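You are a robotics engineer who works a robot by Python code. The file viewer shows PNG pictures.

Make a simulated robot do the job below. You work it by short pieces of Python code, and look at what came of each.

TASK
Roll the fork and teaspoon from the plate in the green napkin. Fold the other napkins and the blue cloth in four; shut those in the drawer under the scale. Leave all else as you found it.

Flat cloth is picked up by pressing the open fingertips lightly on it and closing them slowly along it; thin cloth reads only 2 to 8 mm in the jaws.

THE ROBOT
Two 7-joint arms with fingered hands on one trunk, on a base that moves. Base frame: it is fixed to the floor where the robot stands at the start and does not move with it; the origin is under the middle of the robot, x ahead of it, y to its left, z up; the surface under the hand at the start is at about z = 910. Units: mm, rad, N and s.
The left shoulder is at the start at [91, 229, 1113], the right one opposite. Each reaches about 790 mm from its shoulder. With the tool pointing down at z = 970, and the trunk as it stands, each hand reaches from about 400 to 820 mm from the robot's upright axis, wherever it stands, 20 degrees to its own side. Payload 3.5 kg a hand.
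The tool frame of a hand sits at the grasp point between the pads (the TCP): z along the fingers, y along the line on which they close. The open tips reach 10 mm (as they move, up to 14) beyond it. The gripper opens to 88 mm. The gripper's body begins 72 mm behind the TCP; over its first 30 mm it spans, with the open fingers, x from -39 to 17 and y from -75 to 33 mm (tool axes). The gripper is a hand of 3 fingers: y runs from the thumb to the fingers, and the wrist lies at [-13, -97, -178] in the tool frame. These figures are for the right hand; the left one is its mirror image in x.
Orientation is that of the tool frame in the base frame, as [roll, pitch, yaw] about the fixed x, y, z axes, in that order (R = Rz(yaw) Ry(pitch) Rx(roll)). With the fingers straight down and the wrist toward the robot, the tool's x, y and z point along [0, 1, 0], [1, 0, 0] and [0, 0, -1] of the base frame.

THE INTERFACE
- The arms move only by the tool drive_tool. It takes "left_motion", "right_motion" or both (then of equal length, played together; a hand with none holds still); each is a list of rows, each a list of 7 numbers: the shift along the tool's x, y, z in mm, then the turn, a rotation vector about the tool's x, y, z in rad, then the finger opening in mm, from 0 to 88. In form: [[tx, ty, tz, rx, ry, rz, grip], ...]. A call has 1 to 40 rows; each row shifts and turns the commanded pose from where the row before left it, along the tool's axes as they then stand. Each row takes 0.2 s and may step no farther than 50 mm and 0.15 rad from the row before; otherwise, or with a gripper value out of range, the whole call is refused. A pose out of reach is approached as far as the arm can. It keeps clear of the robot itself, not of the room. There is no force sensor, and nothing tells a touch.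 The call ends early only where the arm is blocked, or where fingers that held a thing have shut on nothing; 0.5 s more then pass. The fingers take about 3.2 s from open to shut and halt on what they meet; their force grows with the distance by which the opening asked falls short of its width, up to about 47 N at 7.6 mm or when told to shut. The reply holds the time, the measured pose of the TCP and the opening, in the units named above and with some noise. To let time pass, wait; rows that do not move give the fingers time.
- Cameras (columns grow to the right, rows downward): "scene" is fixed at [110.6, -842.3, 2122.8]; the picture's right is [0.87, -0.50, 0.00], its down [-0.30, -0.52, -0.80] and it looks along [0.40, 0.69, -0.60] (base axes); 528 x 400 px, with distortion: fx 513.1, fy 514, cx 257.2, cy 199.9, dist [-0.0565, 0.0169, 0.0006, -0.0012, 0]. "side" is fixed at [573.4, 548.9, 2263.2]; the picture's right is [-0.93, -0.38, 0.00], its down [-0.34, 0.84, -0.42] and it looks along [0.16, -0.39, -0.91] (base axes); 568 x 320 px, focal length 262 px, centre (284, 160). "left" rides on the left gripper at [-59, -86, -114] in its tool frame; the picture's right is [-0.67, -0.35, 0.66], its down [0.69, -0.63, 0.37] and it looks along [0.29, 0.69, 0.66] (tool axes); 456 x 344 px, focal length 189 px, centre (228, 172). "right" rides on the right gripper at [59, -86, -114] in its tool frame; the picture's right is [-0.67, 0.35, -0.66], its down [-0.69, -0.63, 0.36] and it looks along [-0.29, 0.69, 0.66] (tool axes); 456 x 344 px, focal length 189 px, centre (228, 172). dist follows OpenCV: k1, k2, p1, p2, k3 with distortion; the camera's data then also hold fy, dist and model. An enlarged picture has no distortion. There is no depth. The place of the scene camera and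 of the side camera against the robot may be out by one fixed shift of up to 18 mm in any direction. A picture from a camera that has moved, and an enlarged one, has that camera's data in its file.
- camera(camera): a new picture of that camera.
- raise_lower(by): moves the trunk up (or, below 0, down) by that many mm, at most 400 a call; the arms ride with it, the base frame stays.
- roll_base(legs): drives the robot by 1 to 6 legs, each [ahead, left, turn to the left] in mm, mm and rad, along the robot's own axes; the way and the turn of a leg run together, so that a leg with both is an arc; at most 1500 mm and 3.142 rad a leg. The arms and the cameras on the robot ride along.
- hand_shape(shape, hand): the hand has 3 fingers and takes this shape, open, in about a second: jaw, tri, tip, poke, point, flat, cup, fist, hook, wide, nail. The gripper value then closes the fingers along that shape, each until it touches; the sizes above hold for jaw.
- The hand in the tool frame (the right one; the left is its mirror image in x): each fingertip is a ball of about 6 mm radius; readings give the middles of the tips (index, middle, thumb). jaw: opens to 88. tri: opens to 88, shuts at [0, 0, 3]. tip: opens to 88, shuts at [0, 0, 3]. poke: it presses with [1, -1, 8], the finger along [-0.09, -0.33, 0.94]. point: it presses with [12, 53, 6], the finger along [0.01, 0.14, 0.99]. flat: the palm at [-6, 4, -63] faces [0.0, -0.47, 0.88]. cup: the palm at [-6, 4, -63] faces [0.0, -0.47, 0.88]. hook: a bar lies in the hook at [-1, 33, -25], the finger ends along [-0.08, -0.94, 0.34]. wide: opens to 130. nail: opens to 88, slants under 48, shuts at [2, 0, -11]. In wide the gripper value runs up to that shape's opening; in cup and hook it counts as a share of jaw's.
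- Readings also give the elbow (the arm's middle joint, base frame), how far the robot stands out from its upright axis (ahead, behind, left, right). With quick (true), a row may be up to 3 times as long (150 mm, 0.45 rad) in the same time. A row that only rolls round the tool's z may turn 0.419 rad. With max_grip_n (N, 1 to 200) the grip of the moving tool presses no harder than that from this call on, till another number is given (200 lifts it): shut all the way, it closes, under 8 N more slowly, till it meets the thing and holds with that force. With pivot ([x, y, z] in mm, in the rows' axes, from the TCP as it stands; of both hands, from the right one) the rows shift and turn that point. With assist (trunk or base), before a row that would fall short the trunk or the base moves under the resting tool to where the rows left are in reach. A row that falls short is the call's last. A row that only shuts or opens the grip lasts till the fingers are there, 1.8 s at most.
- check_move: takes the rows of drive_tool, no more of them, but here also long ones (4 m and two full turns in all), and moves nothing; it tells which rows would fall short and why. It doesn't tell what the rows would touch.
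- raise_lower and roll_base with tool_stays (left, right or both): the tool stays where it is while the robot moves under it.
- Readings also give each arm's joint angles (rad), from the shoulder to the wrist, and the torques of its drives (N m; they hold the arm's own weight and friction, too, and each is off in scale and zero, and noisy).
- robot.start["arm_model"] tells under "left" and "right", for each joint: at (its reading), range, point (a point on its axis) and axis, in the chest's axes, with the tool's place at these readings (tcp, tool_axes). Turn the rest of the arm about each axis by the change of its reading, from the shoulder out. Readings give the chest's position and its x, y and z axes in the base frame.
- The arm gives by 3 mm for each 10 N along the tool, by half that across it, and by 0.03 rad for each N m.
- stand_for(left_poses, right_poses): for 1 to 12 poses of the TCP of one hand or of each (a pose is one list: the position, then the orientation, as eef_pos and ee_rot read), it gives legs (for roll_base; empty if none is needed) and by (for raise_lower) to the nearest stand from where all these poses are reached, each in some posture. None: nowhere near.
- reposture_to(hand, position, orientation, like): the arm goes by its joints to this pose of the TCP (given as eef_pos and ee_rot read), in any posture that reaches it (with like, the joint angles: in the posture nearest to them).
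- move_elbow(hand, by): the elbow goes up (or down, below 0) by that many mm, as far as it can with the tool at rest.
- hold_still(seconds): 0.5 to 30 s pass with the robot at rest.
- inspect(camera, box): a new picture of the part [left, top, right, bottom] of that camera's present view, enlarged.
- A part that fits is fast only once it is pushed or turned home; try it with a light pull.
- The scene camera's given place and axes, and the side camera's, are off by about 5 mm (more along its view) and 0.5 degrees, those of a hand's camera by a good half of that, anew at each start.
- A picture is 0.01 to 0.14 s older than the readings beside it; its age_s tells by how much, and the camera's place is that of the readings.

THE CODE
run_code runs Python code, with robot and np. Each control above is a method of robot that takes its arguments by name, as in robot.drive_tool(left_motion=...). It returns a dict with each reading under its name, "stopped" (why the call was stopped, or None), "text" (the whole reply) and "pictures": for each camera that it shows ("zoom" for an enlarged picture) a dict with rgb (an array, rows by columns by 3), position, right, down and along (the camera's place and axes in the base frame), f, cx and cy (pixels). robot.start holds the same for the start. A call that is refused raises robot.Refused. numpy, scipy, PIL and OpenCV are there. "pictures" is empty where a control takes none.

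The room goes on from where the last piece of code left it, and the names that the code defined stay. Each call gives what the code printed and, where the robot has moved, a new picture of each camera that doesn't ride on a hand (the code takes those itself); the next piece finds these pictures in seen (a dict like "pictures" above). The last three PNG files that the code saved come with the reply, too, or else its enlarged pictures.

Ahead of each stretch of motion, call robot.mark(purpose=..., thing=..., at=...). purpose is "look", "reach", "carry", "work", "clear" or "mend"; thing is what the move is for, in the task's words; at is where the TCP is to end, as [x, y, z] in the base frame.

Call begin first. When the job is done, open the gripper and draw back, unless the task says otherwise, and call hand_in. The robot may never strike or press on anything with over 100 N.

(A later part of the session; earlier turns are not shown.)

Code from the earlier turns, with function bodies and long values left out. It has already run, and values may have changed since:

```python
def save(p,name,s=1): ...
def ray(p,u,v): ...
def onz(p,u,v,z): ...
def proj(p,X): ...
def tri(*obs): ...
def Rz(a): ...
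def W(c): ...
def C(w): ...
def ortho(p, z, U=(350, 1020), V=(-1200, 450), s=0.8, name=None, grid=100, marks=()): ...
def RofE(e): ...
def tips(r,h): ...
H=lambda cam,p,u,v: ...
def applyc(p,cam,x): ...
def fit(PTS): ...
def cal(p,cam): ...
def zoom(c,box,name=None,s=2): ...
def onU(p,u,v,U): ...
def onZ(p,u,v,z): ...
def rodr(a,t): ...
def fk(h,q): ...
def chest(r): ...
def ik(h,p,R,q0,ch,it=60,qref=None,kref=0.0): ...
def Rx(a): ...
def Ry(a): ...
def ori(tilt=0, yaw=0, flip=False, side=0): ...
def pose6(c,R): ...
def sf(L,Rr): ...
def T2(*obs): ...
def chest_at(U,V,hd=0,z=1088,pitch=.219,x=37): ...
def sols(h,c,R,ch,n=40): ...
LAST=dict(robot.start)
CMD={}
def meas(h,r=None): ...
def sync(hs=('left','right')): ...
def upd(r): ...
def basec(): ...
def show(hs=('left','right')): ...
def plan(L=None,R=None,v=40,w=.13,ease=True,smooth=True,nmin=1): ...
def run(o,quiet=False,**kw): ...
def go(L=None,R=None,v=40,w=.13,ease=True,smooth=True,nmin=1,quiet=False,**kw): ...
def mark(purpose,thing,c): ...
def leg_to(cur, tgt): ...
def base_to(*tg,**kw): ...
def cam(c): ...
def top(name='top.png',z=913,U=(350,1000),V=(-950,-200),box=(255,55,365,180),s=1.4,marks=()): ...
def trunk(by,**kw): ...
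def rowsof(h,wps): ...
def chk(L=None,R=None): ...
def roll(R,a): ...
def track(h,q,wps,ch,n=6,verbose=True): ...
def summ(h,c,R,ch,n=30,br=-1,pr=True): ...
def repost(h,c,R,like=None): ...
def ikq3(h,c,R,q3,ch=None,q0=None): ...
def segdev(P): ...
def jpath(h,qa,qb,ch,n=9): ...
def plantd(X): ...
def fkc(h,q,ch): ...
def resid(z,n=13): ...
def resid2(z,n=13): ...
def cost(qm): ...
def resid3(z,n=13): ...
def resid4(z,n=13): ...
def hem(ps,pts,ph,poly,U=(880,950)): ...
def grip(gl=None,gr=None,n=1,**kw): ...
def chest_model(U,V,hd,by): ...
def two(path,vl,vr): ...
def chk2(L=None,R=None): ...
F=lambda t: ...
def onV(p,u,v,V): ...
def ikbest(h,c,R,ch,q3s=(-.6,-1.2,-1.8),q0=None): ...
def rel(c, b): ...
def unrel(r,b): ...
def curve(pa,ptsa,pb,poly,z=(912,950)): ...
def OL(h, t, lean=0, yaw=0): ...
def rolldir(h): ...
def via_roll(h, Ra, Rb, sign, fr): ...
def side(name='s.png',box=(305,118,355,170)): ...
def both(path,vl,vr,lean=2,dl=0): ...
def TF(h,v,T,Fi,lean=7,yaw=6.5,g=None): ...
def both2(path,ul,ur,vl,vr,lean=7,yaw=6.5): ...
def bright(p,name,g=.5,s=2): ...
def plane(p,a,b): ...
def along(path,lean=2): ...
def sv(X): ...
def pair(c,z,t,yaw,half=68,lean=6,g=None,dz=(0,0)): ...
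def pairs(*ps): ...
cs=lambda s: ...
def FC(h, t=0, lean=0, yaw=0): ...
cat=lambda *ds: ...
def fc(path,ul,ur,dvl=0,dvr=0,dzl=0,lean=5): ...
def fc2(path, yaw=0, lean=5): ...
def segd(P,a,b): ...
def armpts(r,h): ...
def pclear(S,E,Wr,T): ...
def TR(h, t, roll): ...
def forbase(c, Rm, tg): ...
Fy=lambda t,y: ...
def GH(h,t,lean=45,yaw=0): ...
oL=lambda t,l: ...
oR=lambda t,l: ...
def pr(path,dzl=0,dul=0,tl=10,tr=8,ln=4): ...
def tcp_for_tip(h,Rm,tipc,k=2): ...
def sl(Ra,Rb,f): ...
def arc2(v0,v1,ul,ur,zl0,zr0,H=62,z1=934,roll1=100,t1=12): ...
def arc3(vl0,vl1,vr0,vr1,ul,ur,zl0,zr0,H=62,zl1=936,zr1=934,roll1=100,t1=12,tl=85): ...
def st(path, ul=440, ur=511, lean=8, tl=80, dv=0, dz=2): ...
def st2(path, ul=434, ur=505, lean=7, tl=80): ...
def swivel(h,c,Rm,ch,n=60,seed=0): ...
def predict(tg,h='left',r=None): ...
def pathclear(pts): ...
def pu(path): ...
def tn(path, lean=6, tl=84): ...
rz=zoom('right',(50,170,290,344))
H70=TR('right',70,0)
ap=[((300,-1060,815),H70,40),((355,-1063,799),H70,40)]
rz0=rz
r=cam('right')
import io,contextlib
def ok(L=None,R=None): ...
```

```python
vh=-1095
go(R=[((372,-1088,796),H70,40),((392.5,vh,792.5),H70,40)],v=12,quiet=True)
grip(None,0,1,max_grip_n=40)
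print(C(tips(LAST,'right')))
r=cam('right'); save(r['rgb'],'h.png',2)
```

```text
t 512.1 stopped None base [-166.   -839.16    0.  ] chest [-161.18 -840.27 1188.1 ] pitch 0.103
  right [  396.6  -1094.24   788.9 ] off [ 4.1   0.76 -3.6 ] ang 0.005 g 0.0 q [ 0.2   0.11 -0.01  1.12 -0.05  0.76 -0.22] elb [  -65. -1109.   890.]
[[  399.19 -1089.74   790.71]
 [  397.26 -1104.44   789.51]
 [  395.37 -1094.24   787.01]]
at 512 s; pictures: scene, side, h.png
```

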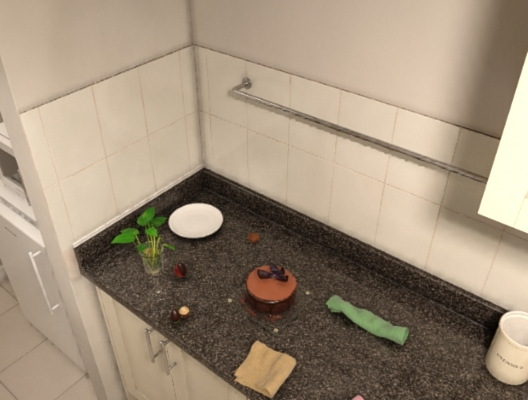

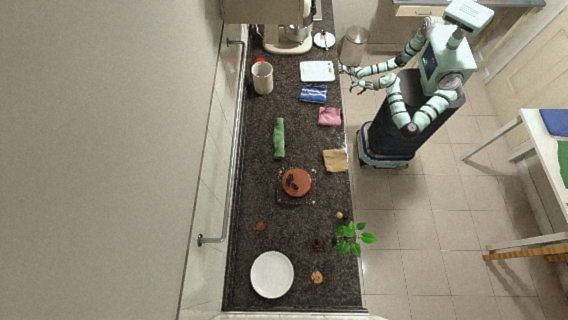

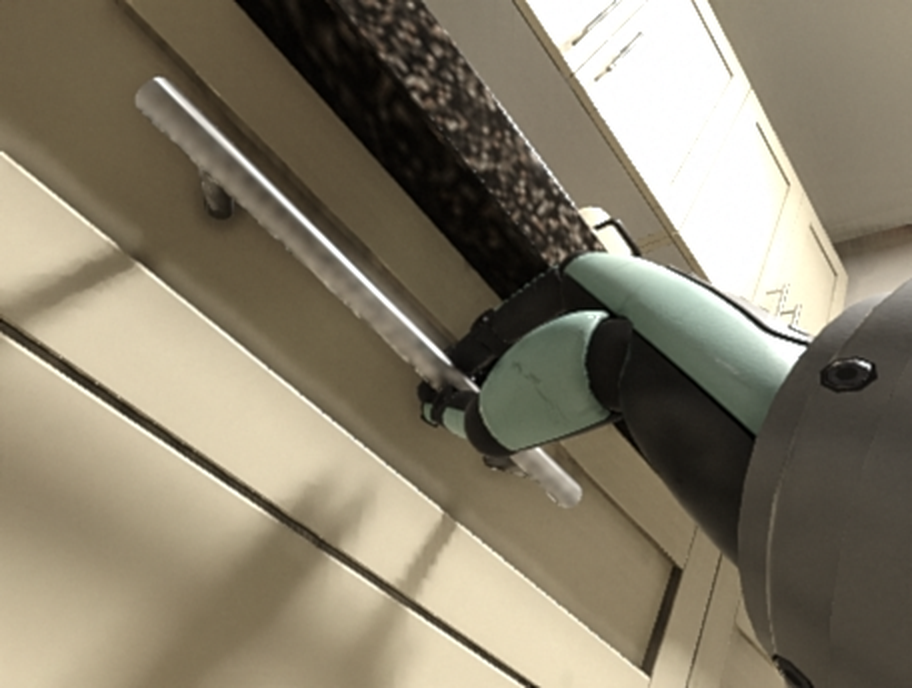

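```python
mark('work','drawer under the scale',(80,vh,790))
go(R=[((225,vh,790.5),H70)],v=17)
sd=zoom('side',(300,25,420,125),'s.png'); l=cam('left'); save(l['rgb'],'h.png',2)
```

```text
t 514.7 stopped None base [-166.13 -839.22    0.  ] chest [-164.33 -840.67 1188.3 ] pitch 0.100
  right [  226.21 -1095.31   788.5 ] off [ 1.21 -0.31 -2.  ] ang 0.004 g 0.0 q [-0.32  0.11 -0.1   1.57 -0.1   0.82 -0.24] elb [ -227. -1109.   901.]
at 515 s; pictures: scene, side, s.png, h.png
```

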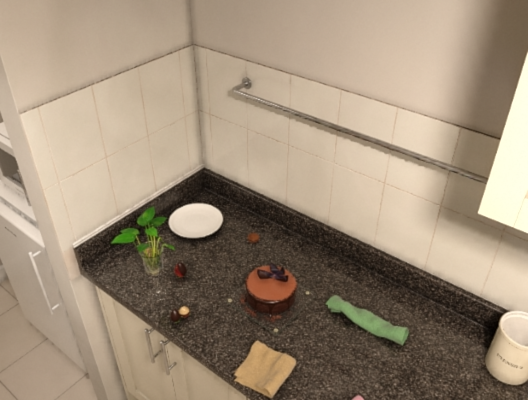

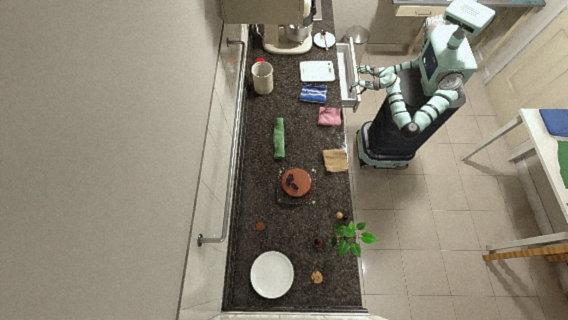

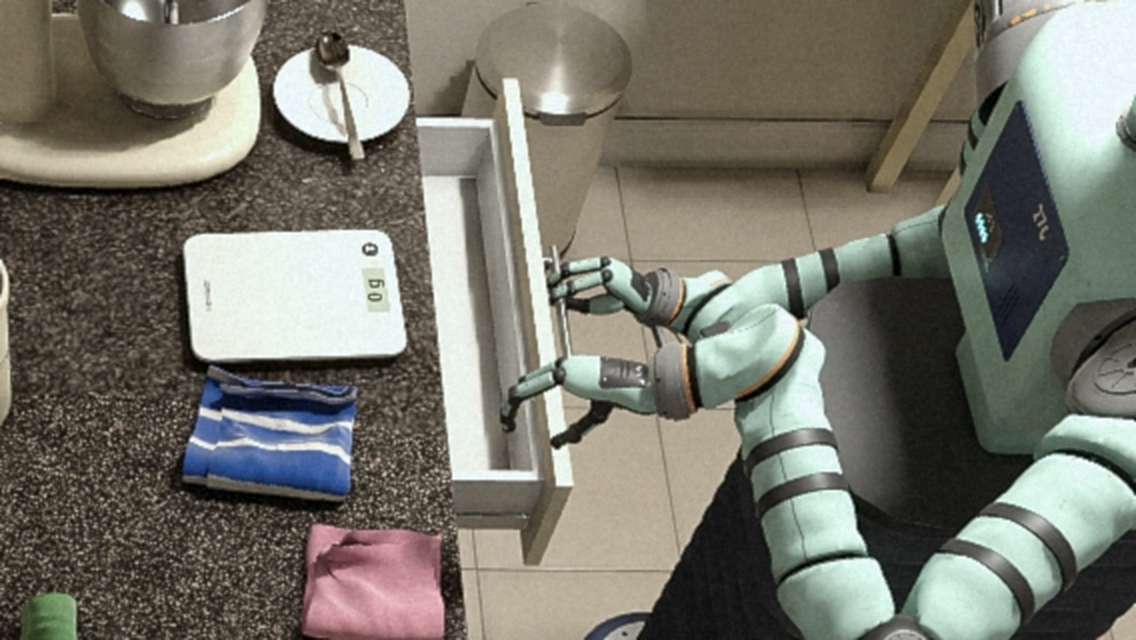

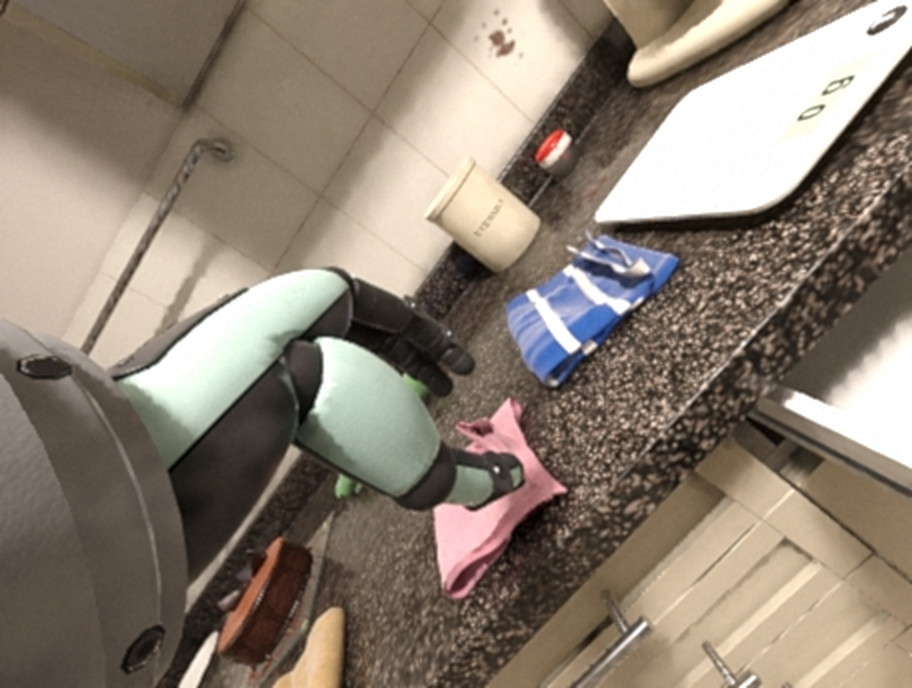

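```python
print('column front',onZ(sd,808/2,380/2,950),onZ(sd,808/2,380/2,1000))
go(R=[((135,vh,789.5),H70)],v=15)
lag=C(meas('right')[0]-CMD['right'][0])[0]
if lag<4:
    go(R=[((108,vh,789.5),H70)],v=9); lag=C(meas('right')[0]-CMD['right'][0])[0]
    if lag<4: go(R=[((84,vh,789.5),H70)],v=8)
sd=zoom('side',(300,25,420,125),'s.png')
```

```text
column front [  35.34 -835.3   950.  ] [  62.   -791.71 1000.  ]
t 516.7 stopped None base [-166.23 -839.18    0.  ] chest [-165.24 -841.07 1188.5 ] pitch 0.099
  right [  136.68 -1095.41   788.2 ] off [ 1.68 -0.41 -1.3 ] ang 0.005 g 0.0 q [-0.54  0.22 -0.24  1.67 -0.    1.   -0.4 ] elb [ -292. -1132.   935.]
t 518.1 stopped None base [-166.1  -839.13    0.  ] chest [-165.22 -840.75 1188.6 ] pitch 0.099
  right [  110.05 -1095.54   788.1 ] off [ 2.05 -0.54 -1.4 ] ang 0.003 g 0.0 q [-0.6   0.23 -0.25  1.68 -0.04  1.07 -0.42] elb [ -309. -1132.   946.]
t 519.3 stopped None base [-166.13 -839.22    0.  ] chest [-165.46 -841.09 1188.5 ] pitch 0.099
  right [   86.46 -1095.55   788.1 ] off [ 2.46 -0.55 -1.4 ] ang 0.003 g 0.0 q [-0.65  0.24 -0.26  1.69 -0.06  1.13 -0.43] elb [ -323. -1132.   956.]
at 519 s; pictures: scene, side, s.png
```

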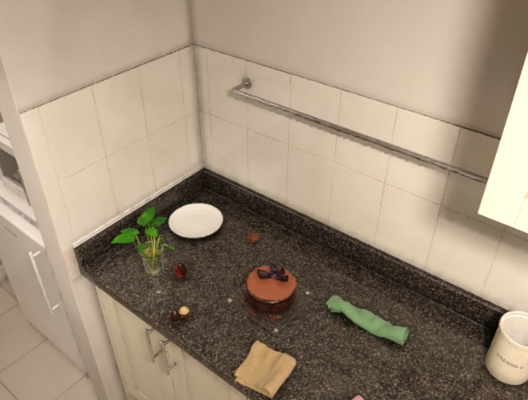

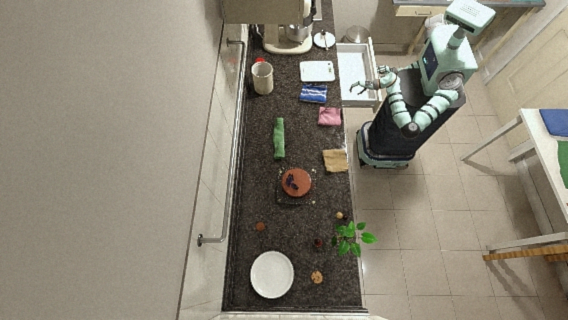

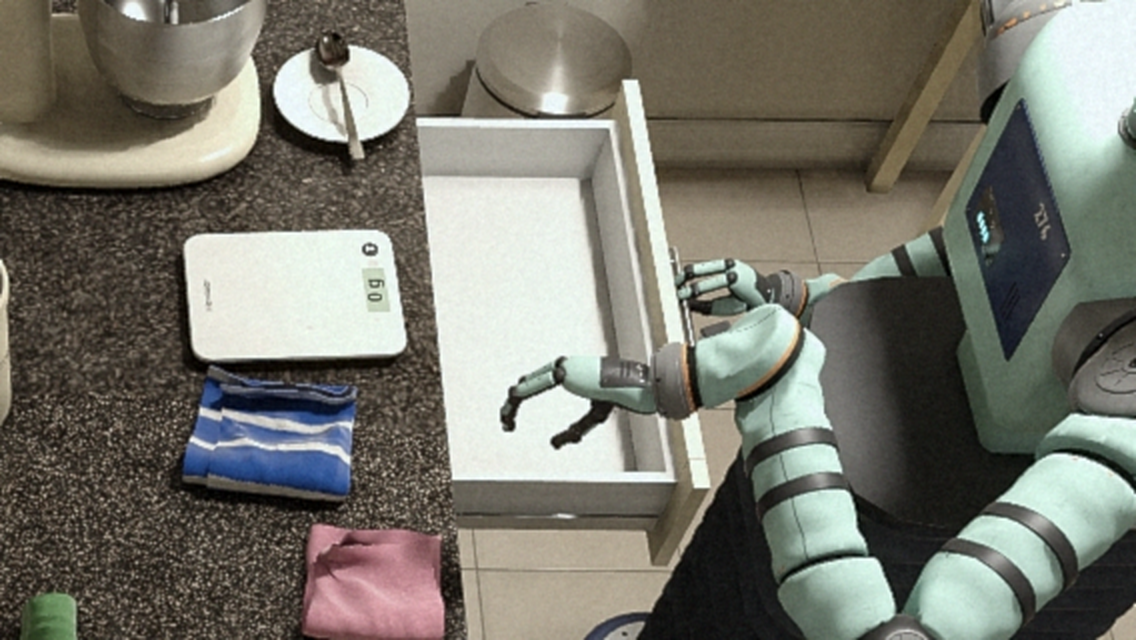

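```python
l=cam('left'); save(l['rgb'],'h.png',2)
lz=zoom('left',(235,95,355,205),'l.png')
for z in (835,845,855): print(z,'L wall in',onZ(sd,640/2,472/2,z),onZ(sd,455/2,472/2,z),'R wall in',onZ(sd,610/2,127/2,z),onZ(sd,420/2,126/2,z))
print('front top',onZ(sd,625/2,80/2,865),onZ(sd,638/2,80/2,865),onZ(sd,694/2,487/2,865),onZ(sd,709/2,487/2,865))
for z in (740,750,760): print(z,'floor corner',onZ(sd,590/2,179/2,z),onZ(sd,637/2,470/2,z))
sz=zoom('side',(292,76,336,108),'s.png')
```

```text
835 L wall in [ 169.72 -810.93  835.  ] [ 363.06 -808.56  835.  ] R wall in [  142.82 -1309.87   835.  ] [  364.91 -1309.05   835.  ]
845 L wall in [ 173.68 -803.09  845.  ] [ 365.65 -800.73  845.  ] R wall in [  146.97 -1298.52   845.  ] [  367.49 -1297.71   845.  ]
855 L wall in [ 177.63 -795.25  855.  ] [ 368.25 -792.91  855.  ] R wall in [  151.11 -1287.16   855.  ] [  370.07 -1286.36   855.  ]
front top [  128.98 -1351.74   865.  ] [  113.86 -1351.9    865.  ] [ 128.98 -769.18  865.  ] [ 113.72 -769.36  865.  ]
740 floor corner [  138.25 -1329.17   740.  ] [ 135.15 -888.14  740.  ]
750 floor corner [  142.16 -1318.41   750.  ] [ 139.09 -880.28  750.  ]
760 floor corner [  146.08 -1307.64   760.  ] [ 143.02 -872.42  760.  ]
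at 519 s; pictures: h.png, l.png, s.png
```

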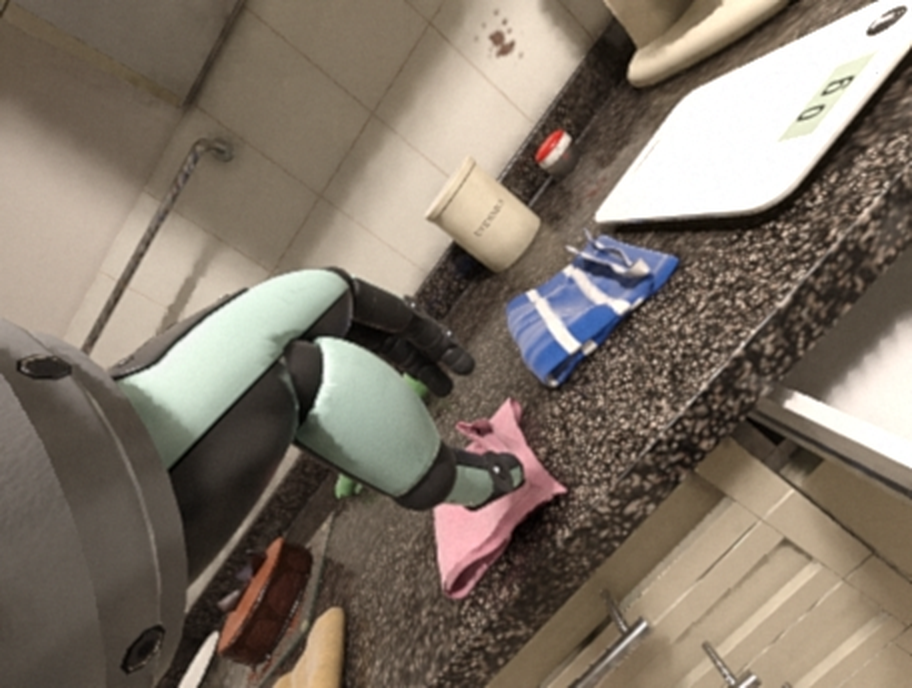

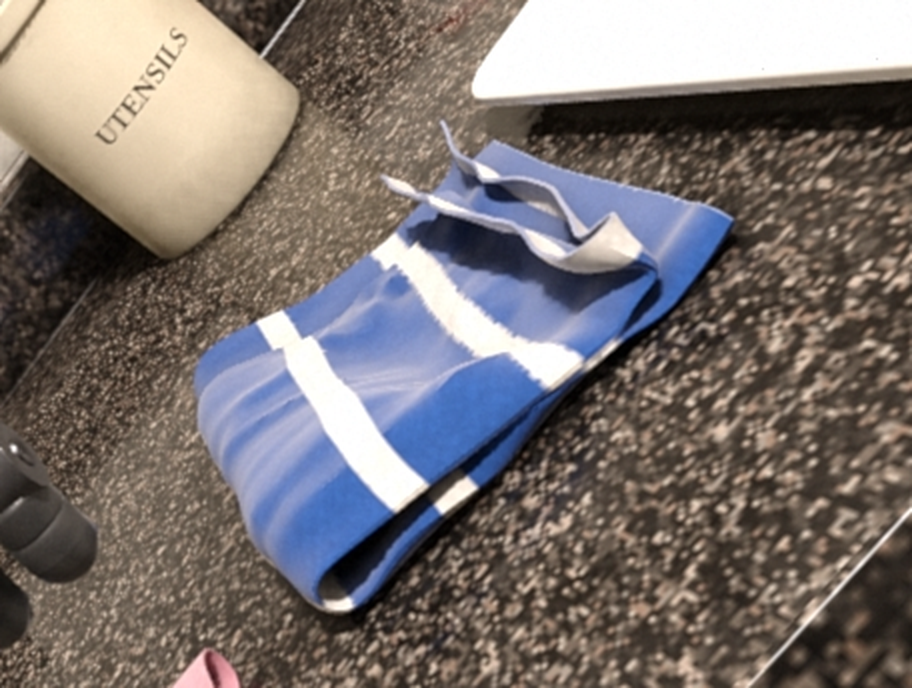

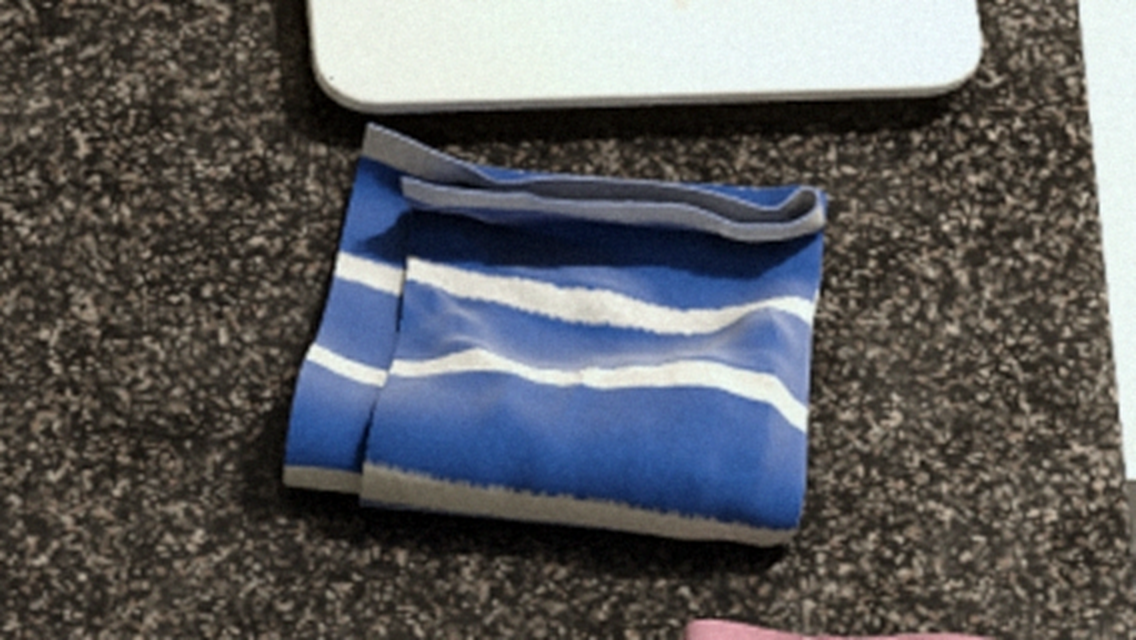

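```python
def PDY(t,yaw=0): return ori(t,yaw)
print(np.allclose(PDY(70),H70))
pb=np.array([517,-782,922.])
wayR=[((60,-1100,794),H70,40),((62,-1125,850),PDY(66),40),((110,-1135,935),PDY(55,5),0),((300,-1000,1000),PDY(42,20),0),((470,-815,985),PDY(35,25),0),((515,-783,950),PDY(35,25),0)]
print(ok(R=wayR))
print(track('right',LAST['right_joint angles'],wayR+[((515,-783,925),PDY(35,25)),((395,-783,925),PDY(40,15)),((345,-783,935),PDY(52,8)),((378,-783,920),PDY(55,8)),((350,-790,1085),PDY(45,5)),((335,-1215,1000),PDY(30,0)),((345,-1215,925),PDY(25)),((300,-1215,860),PDY(15)),((250,-1215,805),PDY(3)),((212,-1215,778),PDY(-5))],chest(LAST))[1:])
print(C(tips(LAST,'right')))
# blue cloth: near edge and height
for u,v in ((790,545),(803,470),(812,360),(820,260),(826,195)): print(onZ(sz,u/2,v/2,922))
print(T2((lz,733,220),(sz,826,192)),T2((lz,430,486),(sz,808,430)),T2((lz,581,362),(sz,815,312)),T2((lz,443,121),(sz,368,123)),T2((lz,382,176),(sz,401,178)))
```

```text
True
right hand would fall short: row 4 (row 4: joint 4 at its end (1 is at the shoulder); short by 170.0 mm and 0.244 rad; another posture of the arm reac
   right [   60 -1100   794] [-0.72  0.26 -0.27  1.71 -0.08  1.17 -0.44] err 0 0.00 elb [ -340. -1135.   969.] wr [ -140. -1113.   764.]
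   right [   62 -1125   850] [-0.85  0.34 -0.2   2.01  0.07  0.9  -0.34] err 0 0.00 elb [ -369. -1153.  1006.] wr [ -140. -1138.   834.]
   right [  110 -1135   935] [-0.87  0.44  0.    2.44  0.42  0.19 -0.14] err 0 0.00 elb [ -369. -1183.  1021.] wr [  -89. -1165.   958.]
   right [  300 -1000  1000] [ 0.11  0.19 -0.08  2.36  0.63 -1.12  0.26] err 0 0.00 elb [  -93. -1136.   889.] wr [  125. -1077.  1067.]
   right [ 470 -815  985] [ 0.76 -0.09 -0.19  1.47  0.32 -0.96  0.3 ] err 0 0.00 elb [   75. -1021.   961.] wr [ 311. -903. 1075.]
   right [ 515 -783  950] [ 0.92 -0.1  -0.19  1.07  0.21 -0.67  0.29] err 0 0.00 elb [  105. -1004.   995.] wr [ 356. -871. 1040.]
   right [ 515 -783  925] [ 0.9  -0.1  -0.21  1.01  0.18 -0.58  0.28] err 0 0.00 elb [  103. -1005.   992.] wr [ 356. -871. 1015.]
   right [ 395 -783  925] [ 0.37 -0.37 -0.28  1.59 -0.32 -0.7   0.39] err 0 0.00 elb [ -37. -957.  923.] wr [ 216. -844.  999.]
   right [ 345 -783  935] [ 0.12 -0.38 -0.48  1.68 -1.03 -0.51  0.9 ] err 0 0.00 elb [-100. -956.  912.] wr [ 149. -823.  968.]
   right [ 378 -783  920] [ 0.23 -0.38 -0.39  1.51 -1.32 -0.41  1.19] err 0 0.00 elb [ -72. -958.  915.] wr [ 180. -824.  943.]
   right [ 350 -790 1085] [ 0.52 -0.38 -0.48  1.92 -0.39 -1.31  0.74] err 0 0.00 elb [  -7. -944.  942.] wr [ 158. -820. 1142.]
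   right [  335 -1215  1000] [ 0.3   0.25  0.49  2.15  0.92 -1.53  0.25] err 0 0.00 elb [  -36. -1163.   907.] wr [  162. -1228.  1106.]
   right [  345 -1215   925] [ 0.25  0.2   0.44  2.    0.83 -1.37  0.12] err 0 0.00 elb [  -52. -1148.   899.] wr [  182. -1228.  1045.]
   right [  300 -1215   860] [ 0.13  0.17  0.42  2.    0.83 -1.44  0.12] err 0 0.00 elb [  -88. -1142.   891.] wr [  160. -1228.  1007.]
   right [  250 -1215   805] [ 0.05  0.15  0.4   1.98  0.84 -1.57  0.17] err 0 0.00 elb [ -114. -1139.   888.] wr [  144. -1228.   978.]
   right [  212 -1215   778] [-0.    0.14  0.4   1.98  0.86 -1.69  0.21] err 0 0.00 elb [ -130. -1136.   887.] wr [  131. -1228.   964.]
(np.float64(16.773947185763802), np.float64(0.020000000000000018))
[[   90.32 -1090.96   789.37]
 [   84.26 -1104.75   786.11]
 [   86.39 -1096.85   787.59]]
[ 495.75 -704.49  922.  ]
[ 490.21 -733.38  922.  ]
[ 485.13 -776.49  922.  ]
[ 480.47 -816.51  922.  ]
[ 477.14 -842.96  922.  ]
(array([ 476.49, -848.04,  918.85]), [0.9, 0.9]) (array([ 489.32, -750.61,  925.65]), [3.8, 3.8]) (array([ 483.11, -799.87,  920.2 ]), [2.2, 2.2]) (array([ 625.52, -860.25,  935.7 ]), [1.1, 1.1]) (array([ 616.16, -830.36,  944.56]), [1.2, 1.2])
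at 519 s; pictures: scene, side
```

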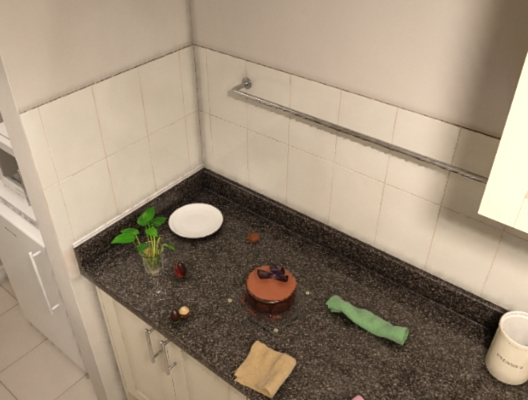

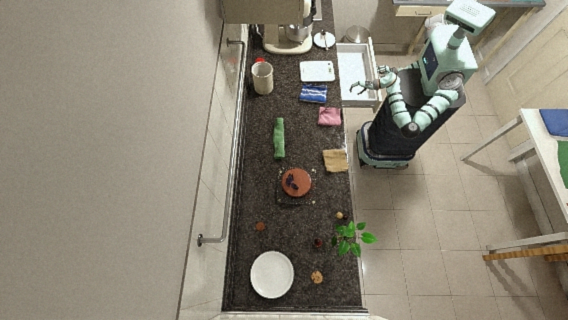

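```python
wayR=[((58,-1102,794),H70,40),((60,-1170,870),PDY(66,0),40),((160,-1235,950),PDY(56,3),0),((330,-1140,985),PDY(45,12),0),((460,-870,980),PDY(36,24),0),((515,-783,950),PDY(35,25),0)]
print(ok(R=wayR))
rest=[((515,-783,925),PDY(35,25)),((395,-783,925),PDY(38,20)),((345,-790,935),PDY(50,15)),((378,-783,920),PDY(52,15)),((350,-790,1085),PDY(45,10)),((335,-1215,1000),PDY(30,0)),((345,-1215,925),PDY(25)),((300,-1215,860),PDY(15)),((250,-1215,805),PDY(3)),((212,-1215,778),PDY(-5))]
print(track('right',LAST['right_joint angles'],wayR+rest,chest(LAST))[1:])
print(ok(R=wayR+rest))
print('left now',C(meas('left')[0]))
```

```text
True
   right [   58 -1102   794] [-0.72  0.27 -0.27  1.71 -0.08  1.18 -0.43] err 0 0.00 elb [ -341. -1136.   971.] wr [ -142. -1115.   764.]
   right [   60 -1170   870] [-0.89  0.44 -0.1   2.05  0.14  0.89 -0.27] err 0 0.00 elb [ -373. -1180.  1024.] wr [ -142. -1183.   854.]
   right [  160 -1235   950] [-0.72  0.64  0.24  2.27  0.62  0.18  0.  ] err 0 0.00 elb [ -323. -1252.  1021.] wr [  -41. -1258.   969.]
   right [  330 -1140   985] [ 0.02  0.56  0.11  2.17  0.75 -0.73  0.27] err 0 0.00 elb [ -117. -1244.   930.] wr [  143. -1193.  1042.]
   right [ 460 -870  980] [ 0.68  0.1  -0.26  1.61  0.42 -0.97  0.38] err 0 0.00 elb [   67. -1079.   947.] wr [ 298. -956. 1067.]
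   right [ 515 -783  950] [ 0.93 -0.05 -0.28  1.07  0.21 -0.67  0.39] err 0 0.00 elb [  111. -1016.   997.] wr [ 356. -871. 1040.]
   right [ 515 -783  925] [ 0.92 -0.06 -0.29  1.01  0.17 -0.58  0.38] err 0 0.00 elb [  108. -1015.   994.] wr [ 356. -871. 1015.]
   right [ 395 -783  925] [ 0.44 -0.21 -0.37  1.61 -0.12 -0.81  0.46] err 0 0.00 elb [ -11. -997.  917.] wr [ 225. -859. 1006.]
   right [ 345 -790  935] [ 0.15 -0.29 -0.46  1.76 -0.57 -0.51  0.54] err 0 0.00 elb [ -91. -980.  903.] wr [ 156. -854.  975.]
   right [ 378 -783  920] [ 0.23 -0.34 -0.35  1.58 -0.71 -0.35  0.59] err 0 0.00 elb [ -69. -967.  911.] wr [ 188. -847.  953.]
   right [ 350 -790 1085] [ 0.5  -0.38 -0.44  1.96 -0.28 -1.26  0.61] err 0 0.00 elb [ -10. -946.  939.] wr [ 161. -836. 1142.]
   right [  335 -1215  1000] [ 0.31  0.22  0.51  2.15  0.92 -1.56  0.23] err 0 0.00 elb [  -31. -1154.   906.] wr [  162. -1228.  1106.]
   right [  345 -1215   925] [ 0.26  0.17  0.47  2.    0.83 -1.39  0.09] err 0 0.00 elb [  -49. -1140.   898.] wr [  182. -1228.  1045.]
   right [  300 -1215   860] [ 0.15  0.14  0.45  2.    0.83 -1.46  0.09] err 0 0.00 elb [  -84. -1133.   890.] wr [  160. -1228.  1007.]
   right [  250 -1215   805] [ 0.06  0.12  0.43  1.98  0.84 -1.59  0.14] err 0 0.00 elb [ -110. -1129.   887.] wr [  144. -1228.   978.]
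   right [  212 -1215   778] [ 0.01  0.11  0.43  1.98  0.85 -1.7   0.18] err 0 0.00 elb [ -126. -1126.   886.] wr [  131. -1228.   964.]
(np.float64(0.28214084453413735), np.float64(0.020000000000000018))
True
left now [ 339.06 -703.37 1040.1 ]
at 519 s; pictures: scene, side
```

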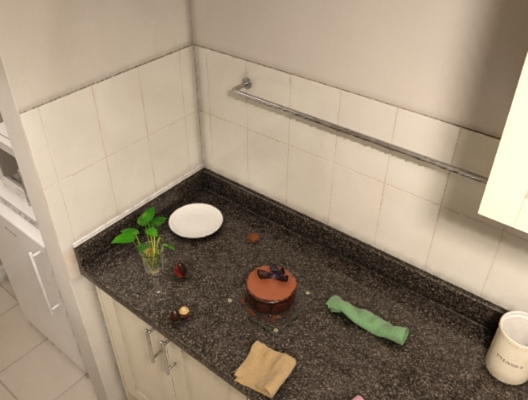

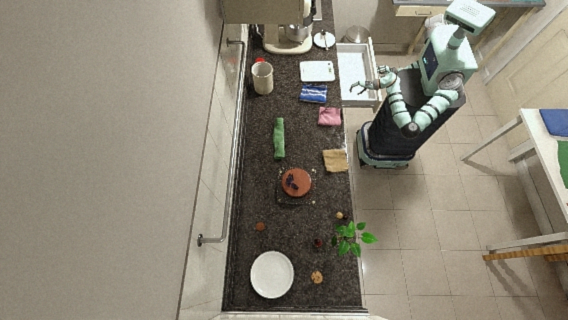

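```python
mark('clear','drawer under the scale',(58,-1102,794))
go(R=[((86,vh,792),H70,40)],nmin=7,quiet=True,max_grip_n=8)
print(LAST['right_grip_width'])
go(R=wayR[:1],v=12,quiet=True)
mark('reach','blue cloth',(515,-783,926))
Lw=[((345,-620,1035),PDY(27,-3),30),((370,-500,1020),PDY(31,3),0),((400,-400,1000),PDY(34,8),0)]
print(ok(L=Lw,R=wayR[1:4]))
go(L=Lw,R=wayR[1:4],v=36)
sd=zoom('side',(300,25,420,125),'s.png')
```

```text
38.6
True
t 527.6 stopped None base [-166.1  -839.13    0.  ] chest [-165.2  -839.58 1187.8 ] pitch 0.099
  left [ 400.65 -397.98  999.4 ] off [ 0.65  2.02 -0.6 ] ang 0.002 g 0.0 q [ 0.52  1.51 -0.68  1.86  0.28 -0.7   1.72] elb [ -39. -309. 1170.]
  right [  331.14 -1139.2    984.5 ] off [ 1.14  0.8  -0.5 ] ang 0.005 g 0.0 q [ 0.01  0.6   0.09  2.18  0.7  -0.69  0.32] elb [ -119. -1253.   937.]
at 528 s; pictures: scene, side, s.png
```

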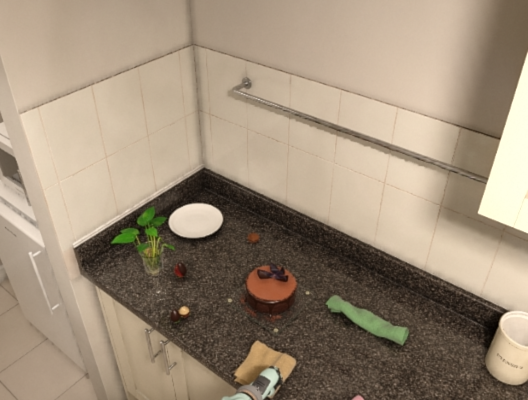

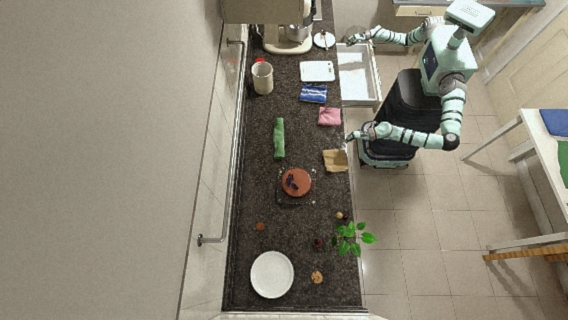

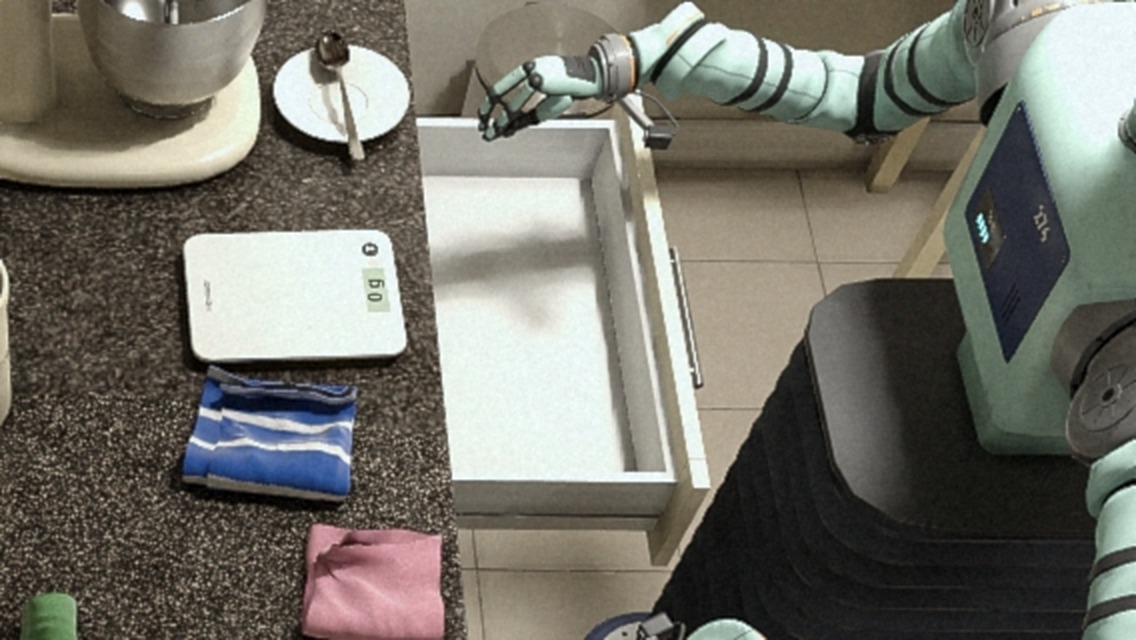

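```python
upd(robot.move_elbow(hand='right',by=110)); sync(['right']); show(['right'])
print(LAST['left_fingertips'],LAST['right_fingertips'])
def low_tcp(h,Rm,U_,V_,zb):
    T_=np.array([C(Rm@np.array(t)) for t in LAST[h+'_fingertips']]); k=T_[:,2].argmin(); return np.array([U_,V_,zb+6])-T_[k]
RB=PDY(35,25); RT=PDY(35,8)
pB=low_tcp('right',RB,520,-778,915); pT=low_tcp('left',RT,428,-318,913.3); print(pB,pT)
Rw=[((460,-870,980),PDY(36,24)),(pB+[0,0,24],RB)]; Lw=[((420,-345,975),RT),(pT+[0,0,24],RT)]
print(ok(L=Lw,R=Rw)); print(track('right',LAST['right_joint angles'],Rw+rest,chest(LAST))[1:])
```

```text
t 531.5 stopped None base [-166.1  -839.13    0.  ] chest [-165.44 -839.92 1188.6 ] pitch 0.099
  right [  330.48 -1139.26   984.  ] off [0. 0. 0.] ang 0.000 g 0.0 q [ 0.05  1.11 -0.23  2.18  0.   -0.56  1.33] elb [ -101. -1347.  1044.]
[[-5.9, 3.2, 4.9], [10.1, 2.6, 2.9], [1.4, -4.5, 3.0]] [[6.2, 0.2, 3.7], [-8.7, 1.6, 2.9], [-0.2, -6.4, 2.2]]
[ 523.52 -776.14  926.47] [ 430.14 -319.11  924.34]
True
   right [ 460 -870  980] [ 0.93  0.57 -0.83  1.63  0.34 -0.87  1.15] err 0 0.00 elb [  124. -1182.  1032.] wr [ 298. -956. 1067.]
   right [ 524. -776.  950.] [ 1.16  0.23 -0.9   1.01  0.21 -0.6   1.11] err 0 0.00 elb [  159. -1065.  1056.] wr [ 365. -864. 1041.]
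   right [ 515 -783  925] [ 1.09  0.22 -0.89  1.02  0.13 -0.58  1.14] err 0 0.00 elb [  150. -1070.  1040.] wr [ 356. -871. 1015.]
   right [ 395 -783  925] [ 0.73  0.23 -0.83  1.63 -0.07 -1.04  1.27] err 0 0.00 elb [   78. -1101.   957.] wr [ 225. -859. 1006.]
   right [ 345 -790  935] [ 0.53  0.2  -0.89  1.78 -0.51 -1.07  1.46] err 0 0.00 elb [   23. -1102.   921.] wr [ 157. -854.  975.]
   right [ 378 -783  920] [ 0.59  0.17 -0.88  1.6  -0.63 -0.97  1.58] err 0 0.00 elb [   40. -1092.   929.] wr [ 188. -847.  953.]
   right [ 350 -790 1085] [ 0.73 -0.02 -0.64  1.98 -0.05 -1.56  1.11] err 0 0.00 elb [   67. -1030.   952.] wr [ 161. -836. 1142.]
   right [  335 -1215  1000] [ 0.12  0.79  0.18  2.14  0.85 -1.16  0.69] err 0 0.00 elb [  -85. -1296.   976.] wr [  162. -1228.  1106.]
   right [  345 -1215   925] [ 0.11  0.72  0.08  1.99  0.76 -1.05  0.6 ] err 0 0.00 elb [  -88. -1279.   960.] wr [  182. -1228.  1045.]
   right [  300 -1215   860] [ 0.01  0.72  0.04  1.98  0.8  -1.1   0.6 ] err 0 0.00 elb [ -118. -1280.   957.] wr [  160. -1228.  1007.]
   right [  250 -1215   805] [-0.06  0.73 -0.01  1.97  0.87 -1.22  0.64] err 0 0.00 elb [ -138. -1283.   960.] wr [  144. -1228.   978.]
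   right [  212 -1215   778] [-0.1   0.75 -0.04  1.97  0.93 -1.31  0.67] err 0 0.00 elb [ -150. -1286.   964.] wr [  131. -1228.   964.]
(np.float64(0.2641822848775475), np.float64(0.20236318941846854))
at 532 s; pictures: scene, side
```

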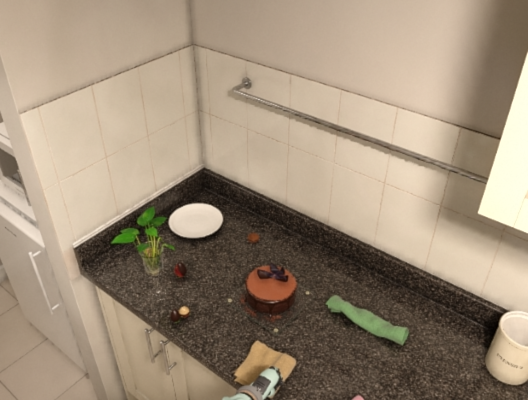

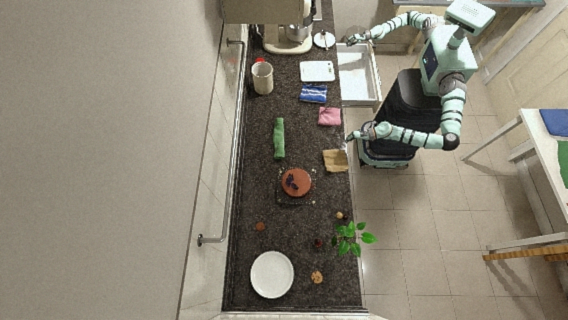

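```python
go(L=Lw+[(pT,RT)],R=Rw+[(pB,RB)],v=26,quiet=True)
print(C(tips(LAST,'left')),C(tips(LAST,'right')))
mark('work','blue cloth and tan napkin',pB-[128,0,0])
RB2=PDY(36,23); pB2=low_tcp('right',RB2,480,-778,915)
go(L=[(pT-[35,0,0],RT)],R=[(pB2,RB2)],v=7)
p=top('top.png',z=918,U=(330,680),V=(-900,-200),s=2,box=(290,75,365,180))
l=cam('left'); r=cam('right'); save(np.hstack([l['rgb'],r['rgb']]),'h.png',2)
```

```text
[[ 433.59 -324.12  921.75]
 [ 433.54 -306.15  921.87]
 [ 432.47 -315.08  922.22]] [[ 519.1  -771.52  924.04]
 [ 529.46 -784.13  926.05]
 [ 522.45 -778.12  923.85]]
t 541.7 stopped None base [-166.1  -839.13    0.  ] chest [-164.31 -838.1  1188.5 ] pitch 0.100
  left [ 395.66 -317.82  922.6 ] off [ 0.51  1.3  -1.74] ang 0.002 g 0.0 q [ 0.28  1.32 -0.47  1.54 -0.05 -0.34  1.64] elb [ -60. -315. 1106.]
  right [ 478.2  -774.48  925.2 ] off [-1.73  1.05  0.83] ang 0.008 g 0.0 q [ 0.96  0.22 -0.83  1.26  0.06 -0.77  1.18] elb [  128. -1082.  1007.]
at 544 s; pictures: scene, side, top.png, h.png
```

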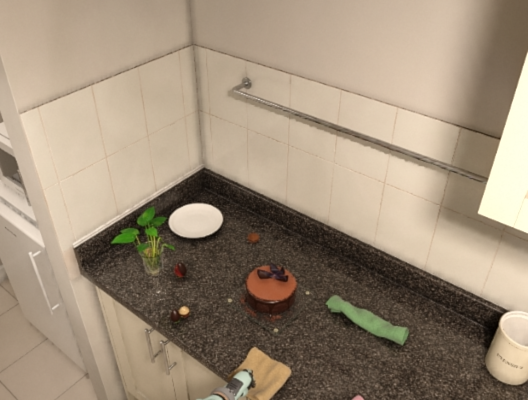

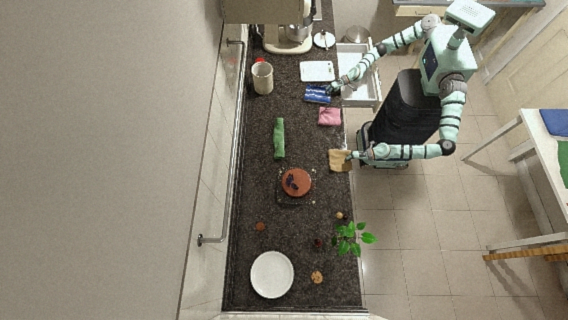

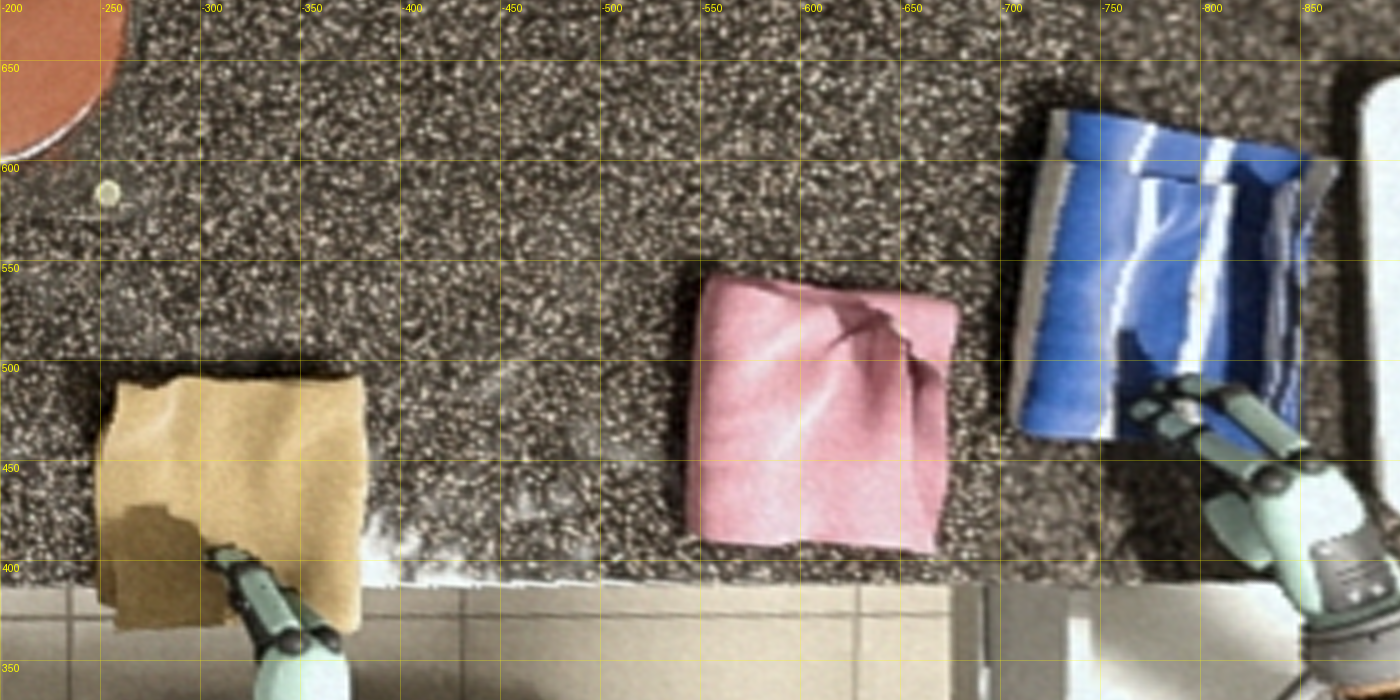

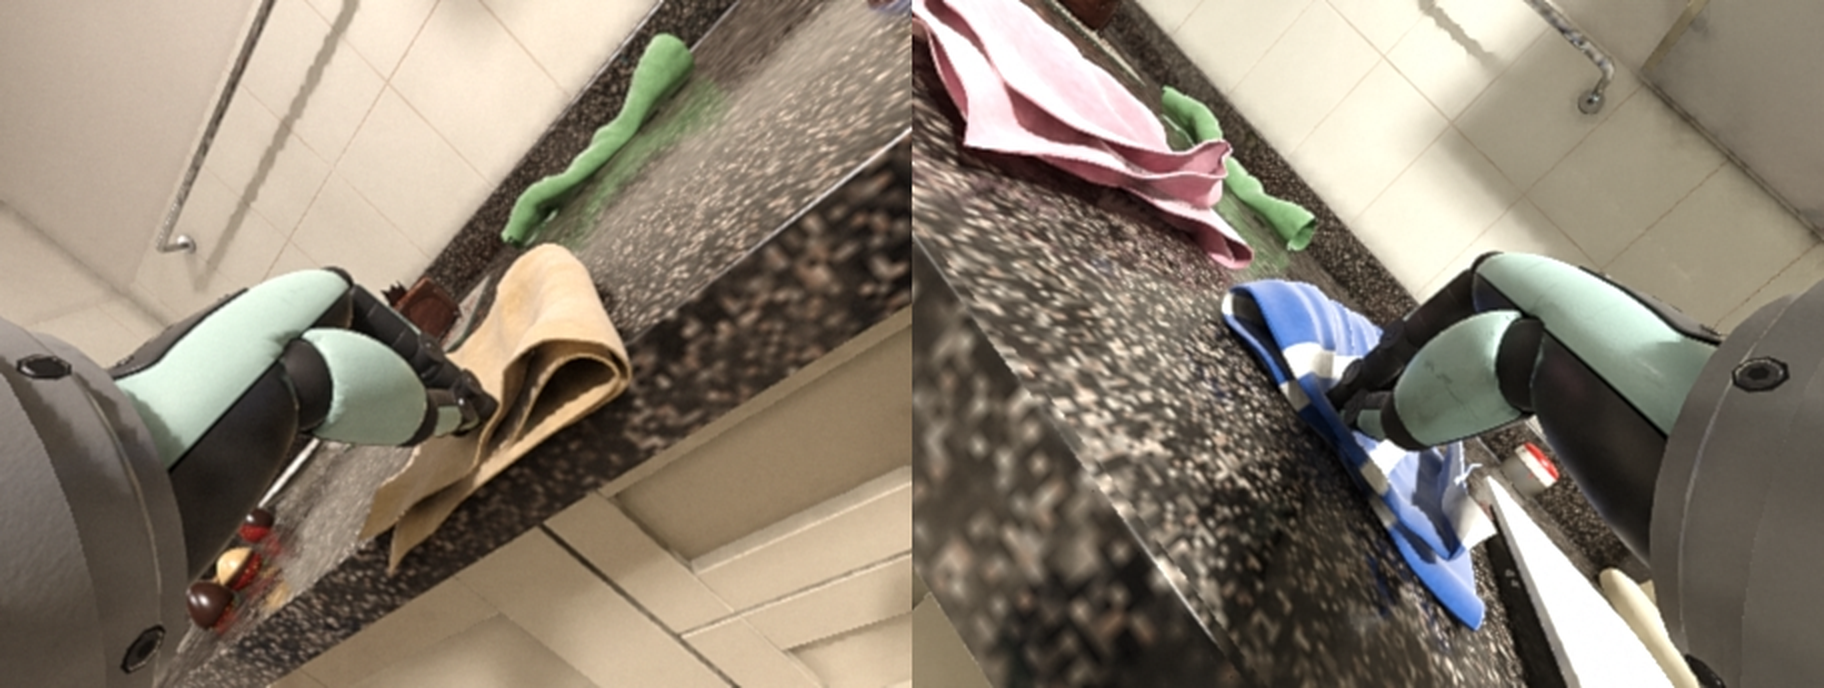

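```python
q1=low_tcp('right',RB2,488,-778,926); q2=low_tcp('right',RB2,504,-778,924); q3=low_tcp('right',RB2,505,-778,913)
go(R=[(q1,RB2),(q2,RB2),(q3,RB2)],v=10,quiet=True); print(C(tips(LAST,'right')))
RB3=PDY(37,21); q4=low_tcp('right',RB3,402,-778,913)
go(L=[(pT-[42,0,0],RT)],R=[(q4,RB3)],v=9)
print(C(tips(LAST,'right')))
p=top('top.png',z=918,U=(330,680),V=(-900,-200),s=2,box=(290,75,365,180))
l=cam('left'); r=cam('right'); save(np.hstack([l['rgb'],r['rgb']]),'h.png',2)
```

```text
[[ 502.99 -771.2   919.92]
 [ 511.74 -779.19  922.91]
 [ 504.79 -777.94  920.13]]
t 550.7 stopped None base [-166.1  -839.13    0.  ] chest [-164.88 -838.2  1188.7 ] pitch 0.099
  left [ 388.71 -318.03  922.5 ] off [ 0.57  1.08 -1.84] ang 0.002 g 0.0 q [ 0.25  1.34 -0.46  1.57 -0.08 -0.35  1.68] elb [ -66. -313. 1108.]
  right [ 402.5  -780.13  923.4 ] off [-1.28  0.29  1.3 ] ang 0.007 g 0.0 q [ 0.74  0.23 -0.81  1.62 -0.02 -1.02  1.22] elb [   82. -1100.   959.]
[[ 400.45 -778.25  920.85]
 [ 409.1  -786.03  923.43]
 [ 402.37 -785.24  919.56]]
at 553 s; pictures: scene, side, top.png, h.png
```

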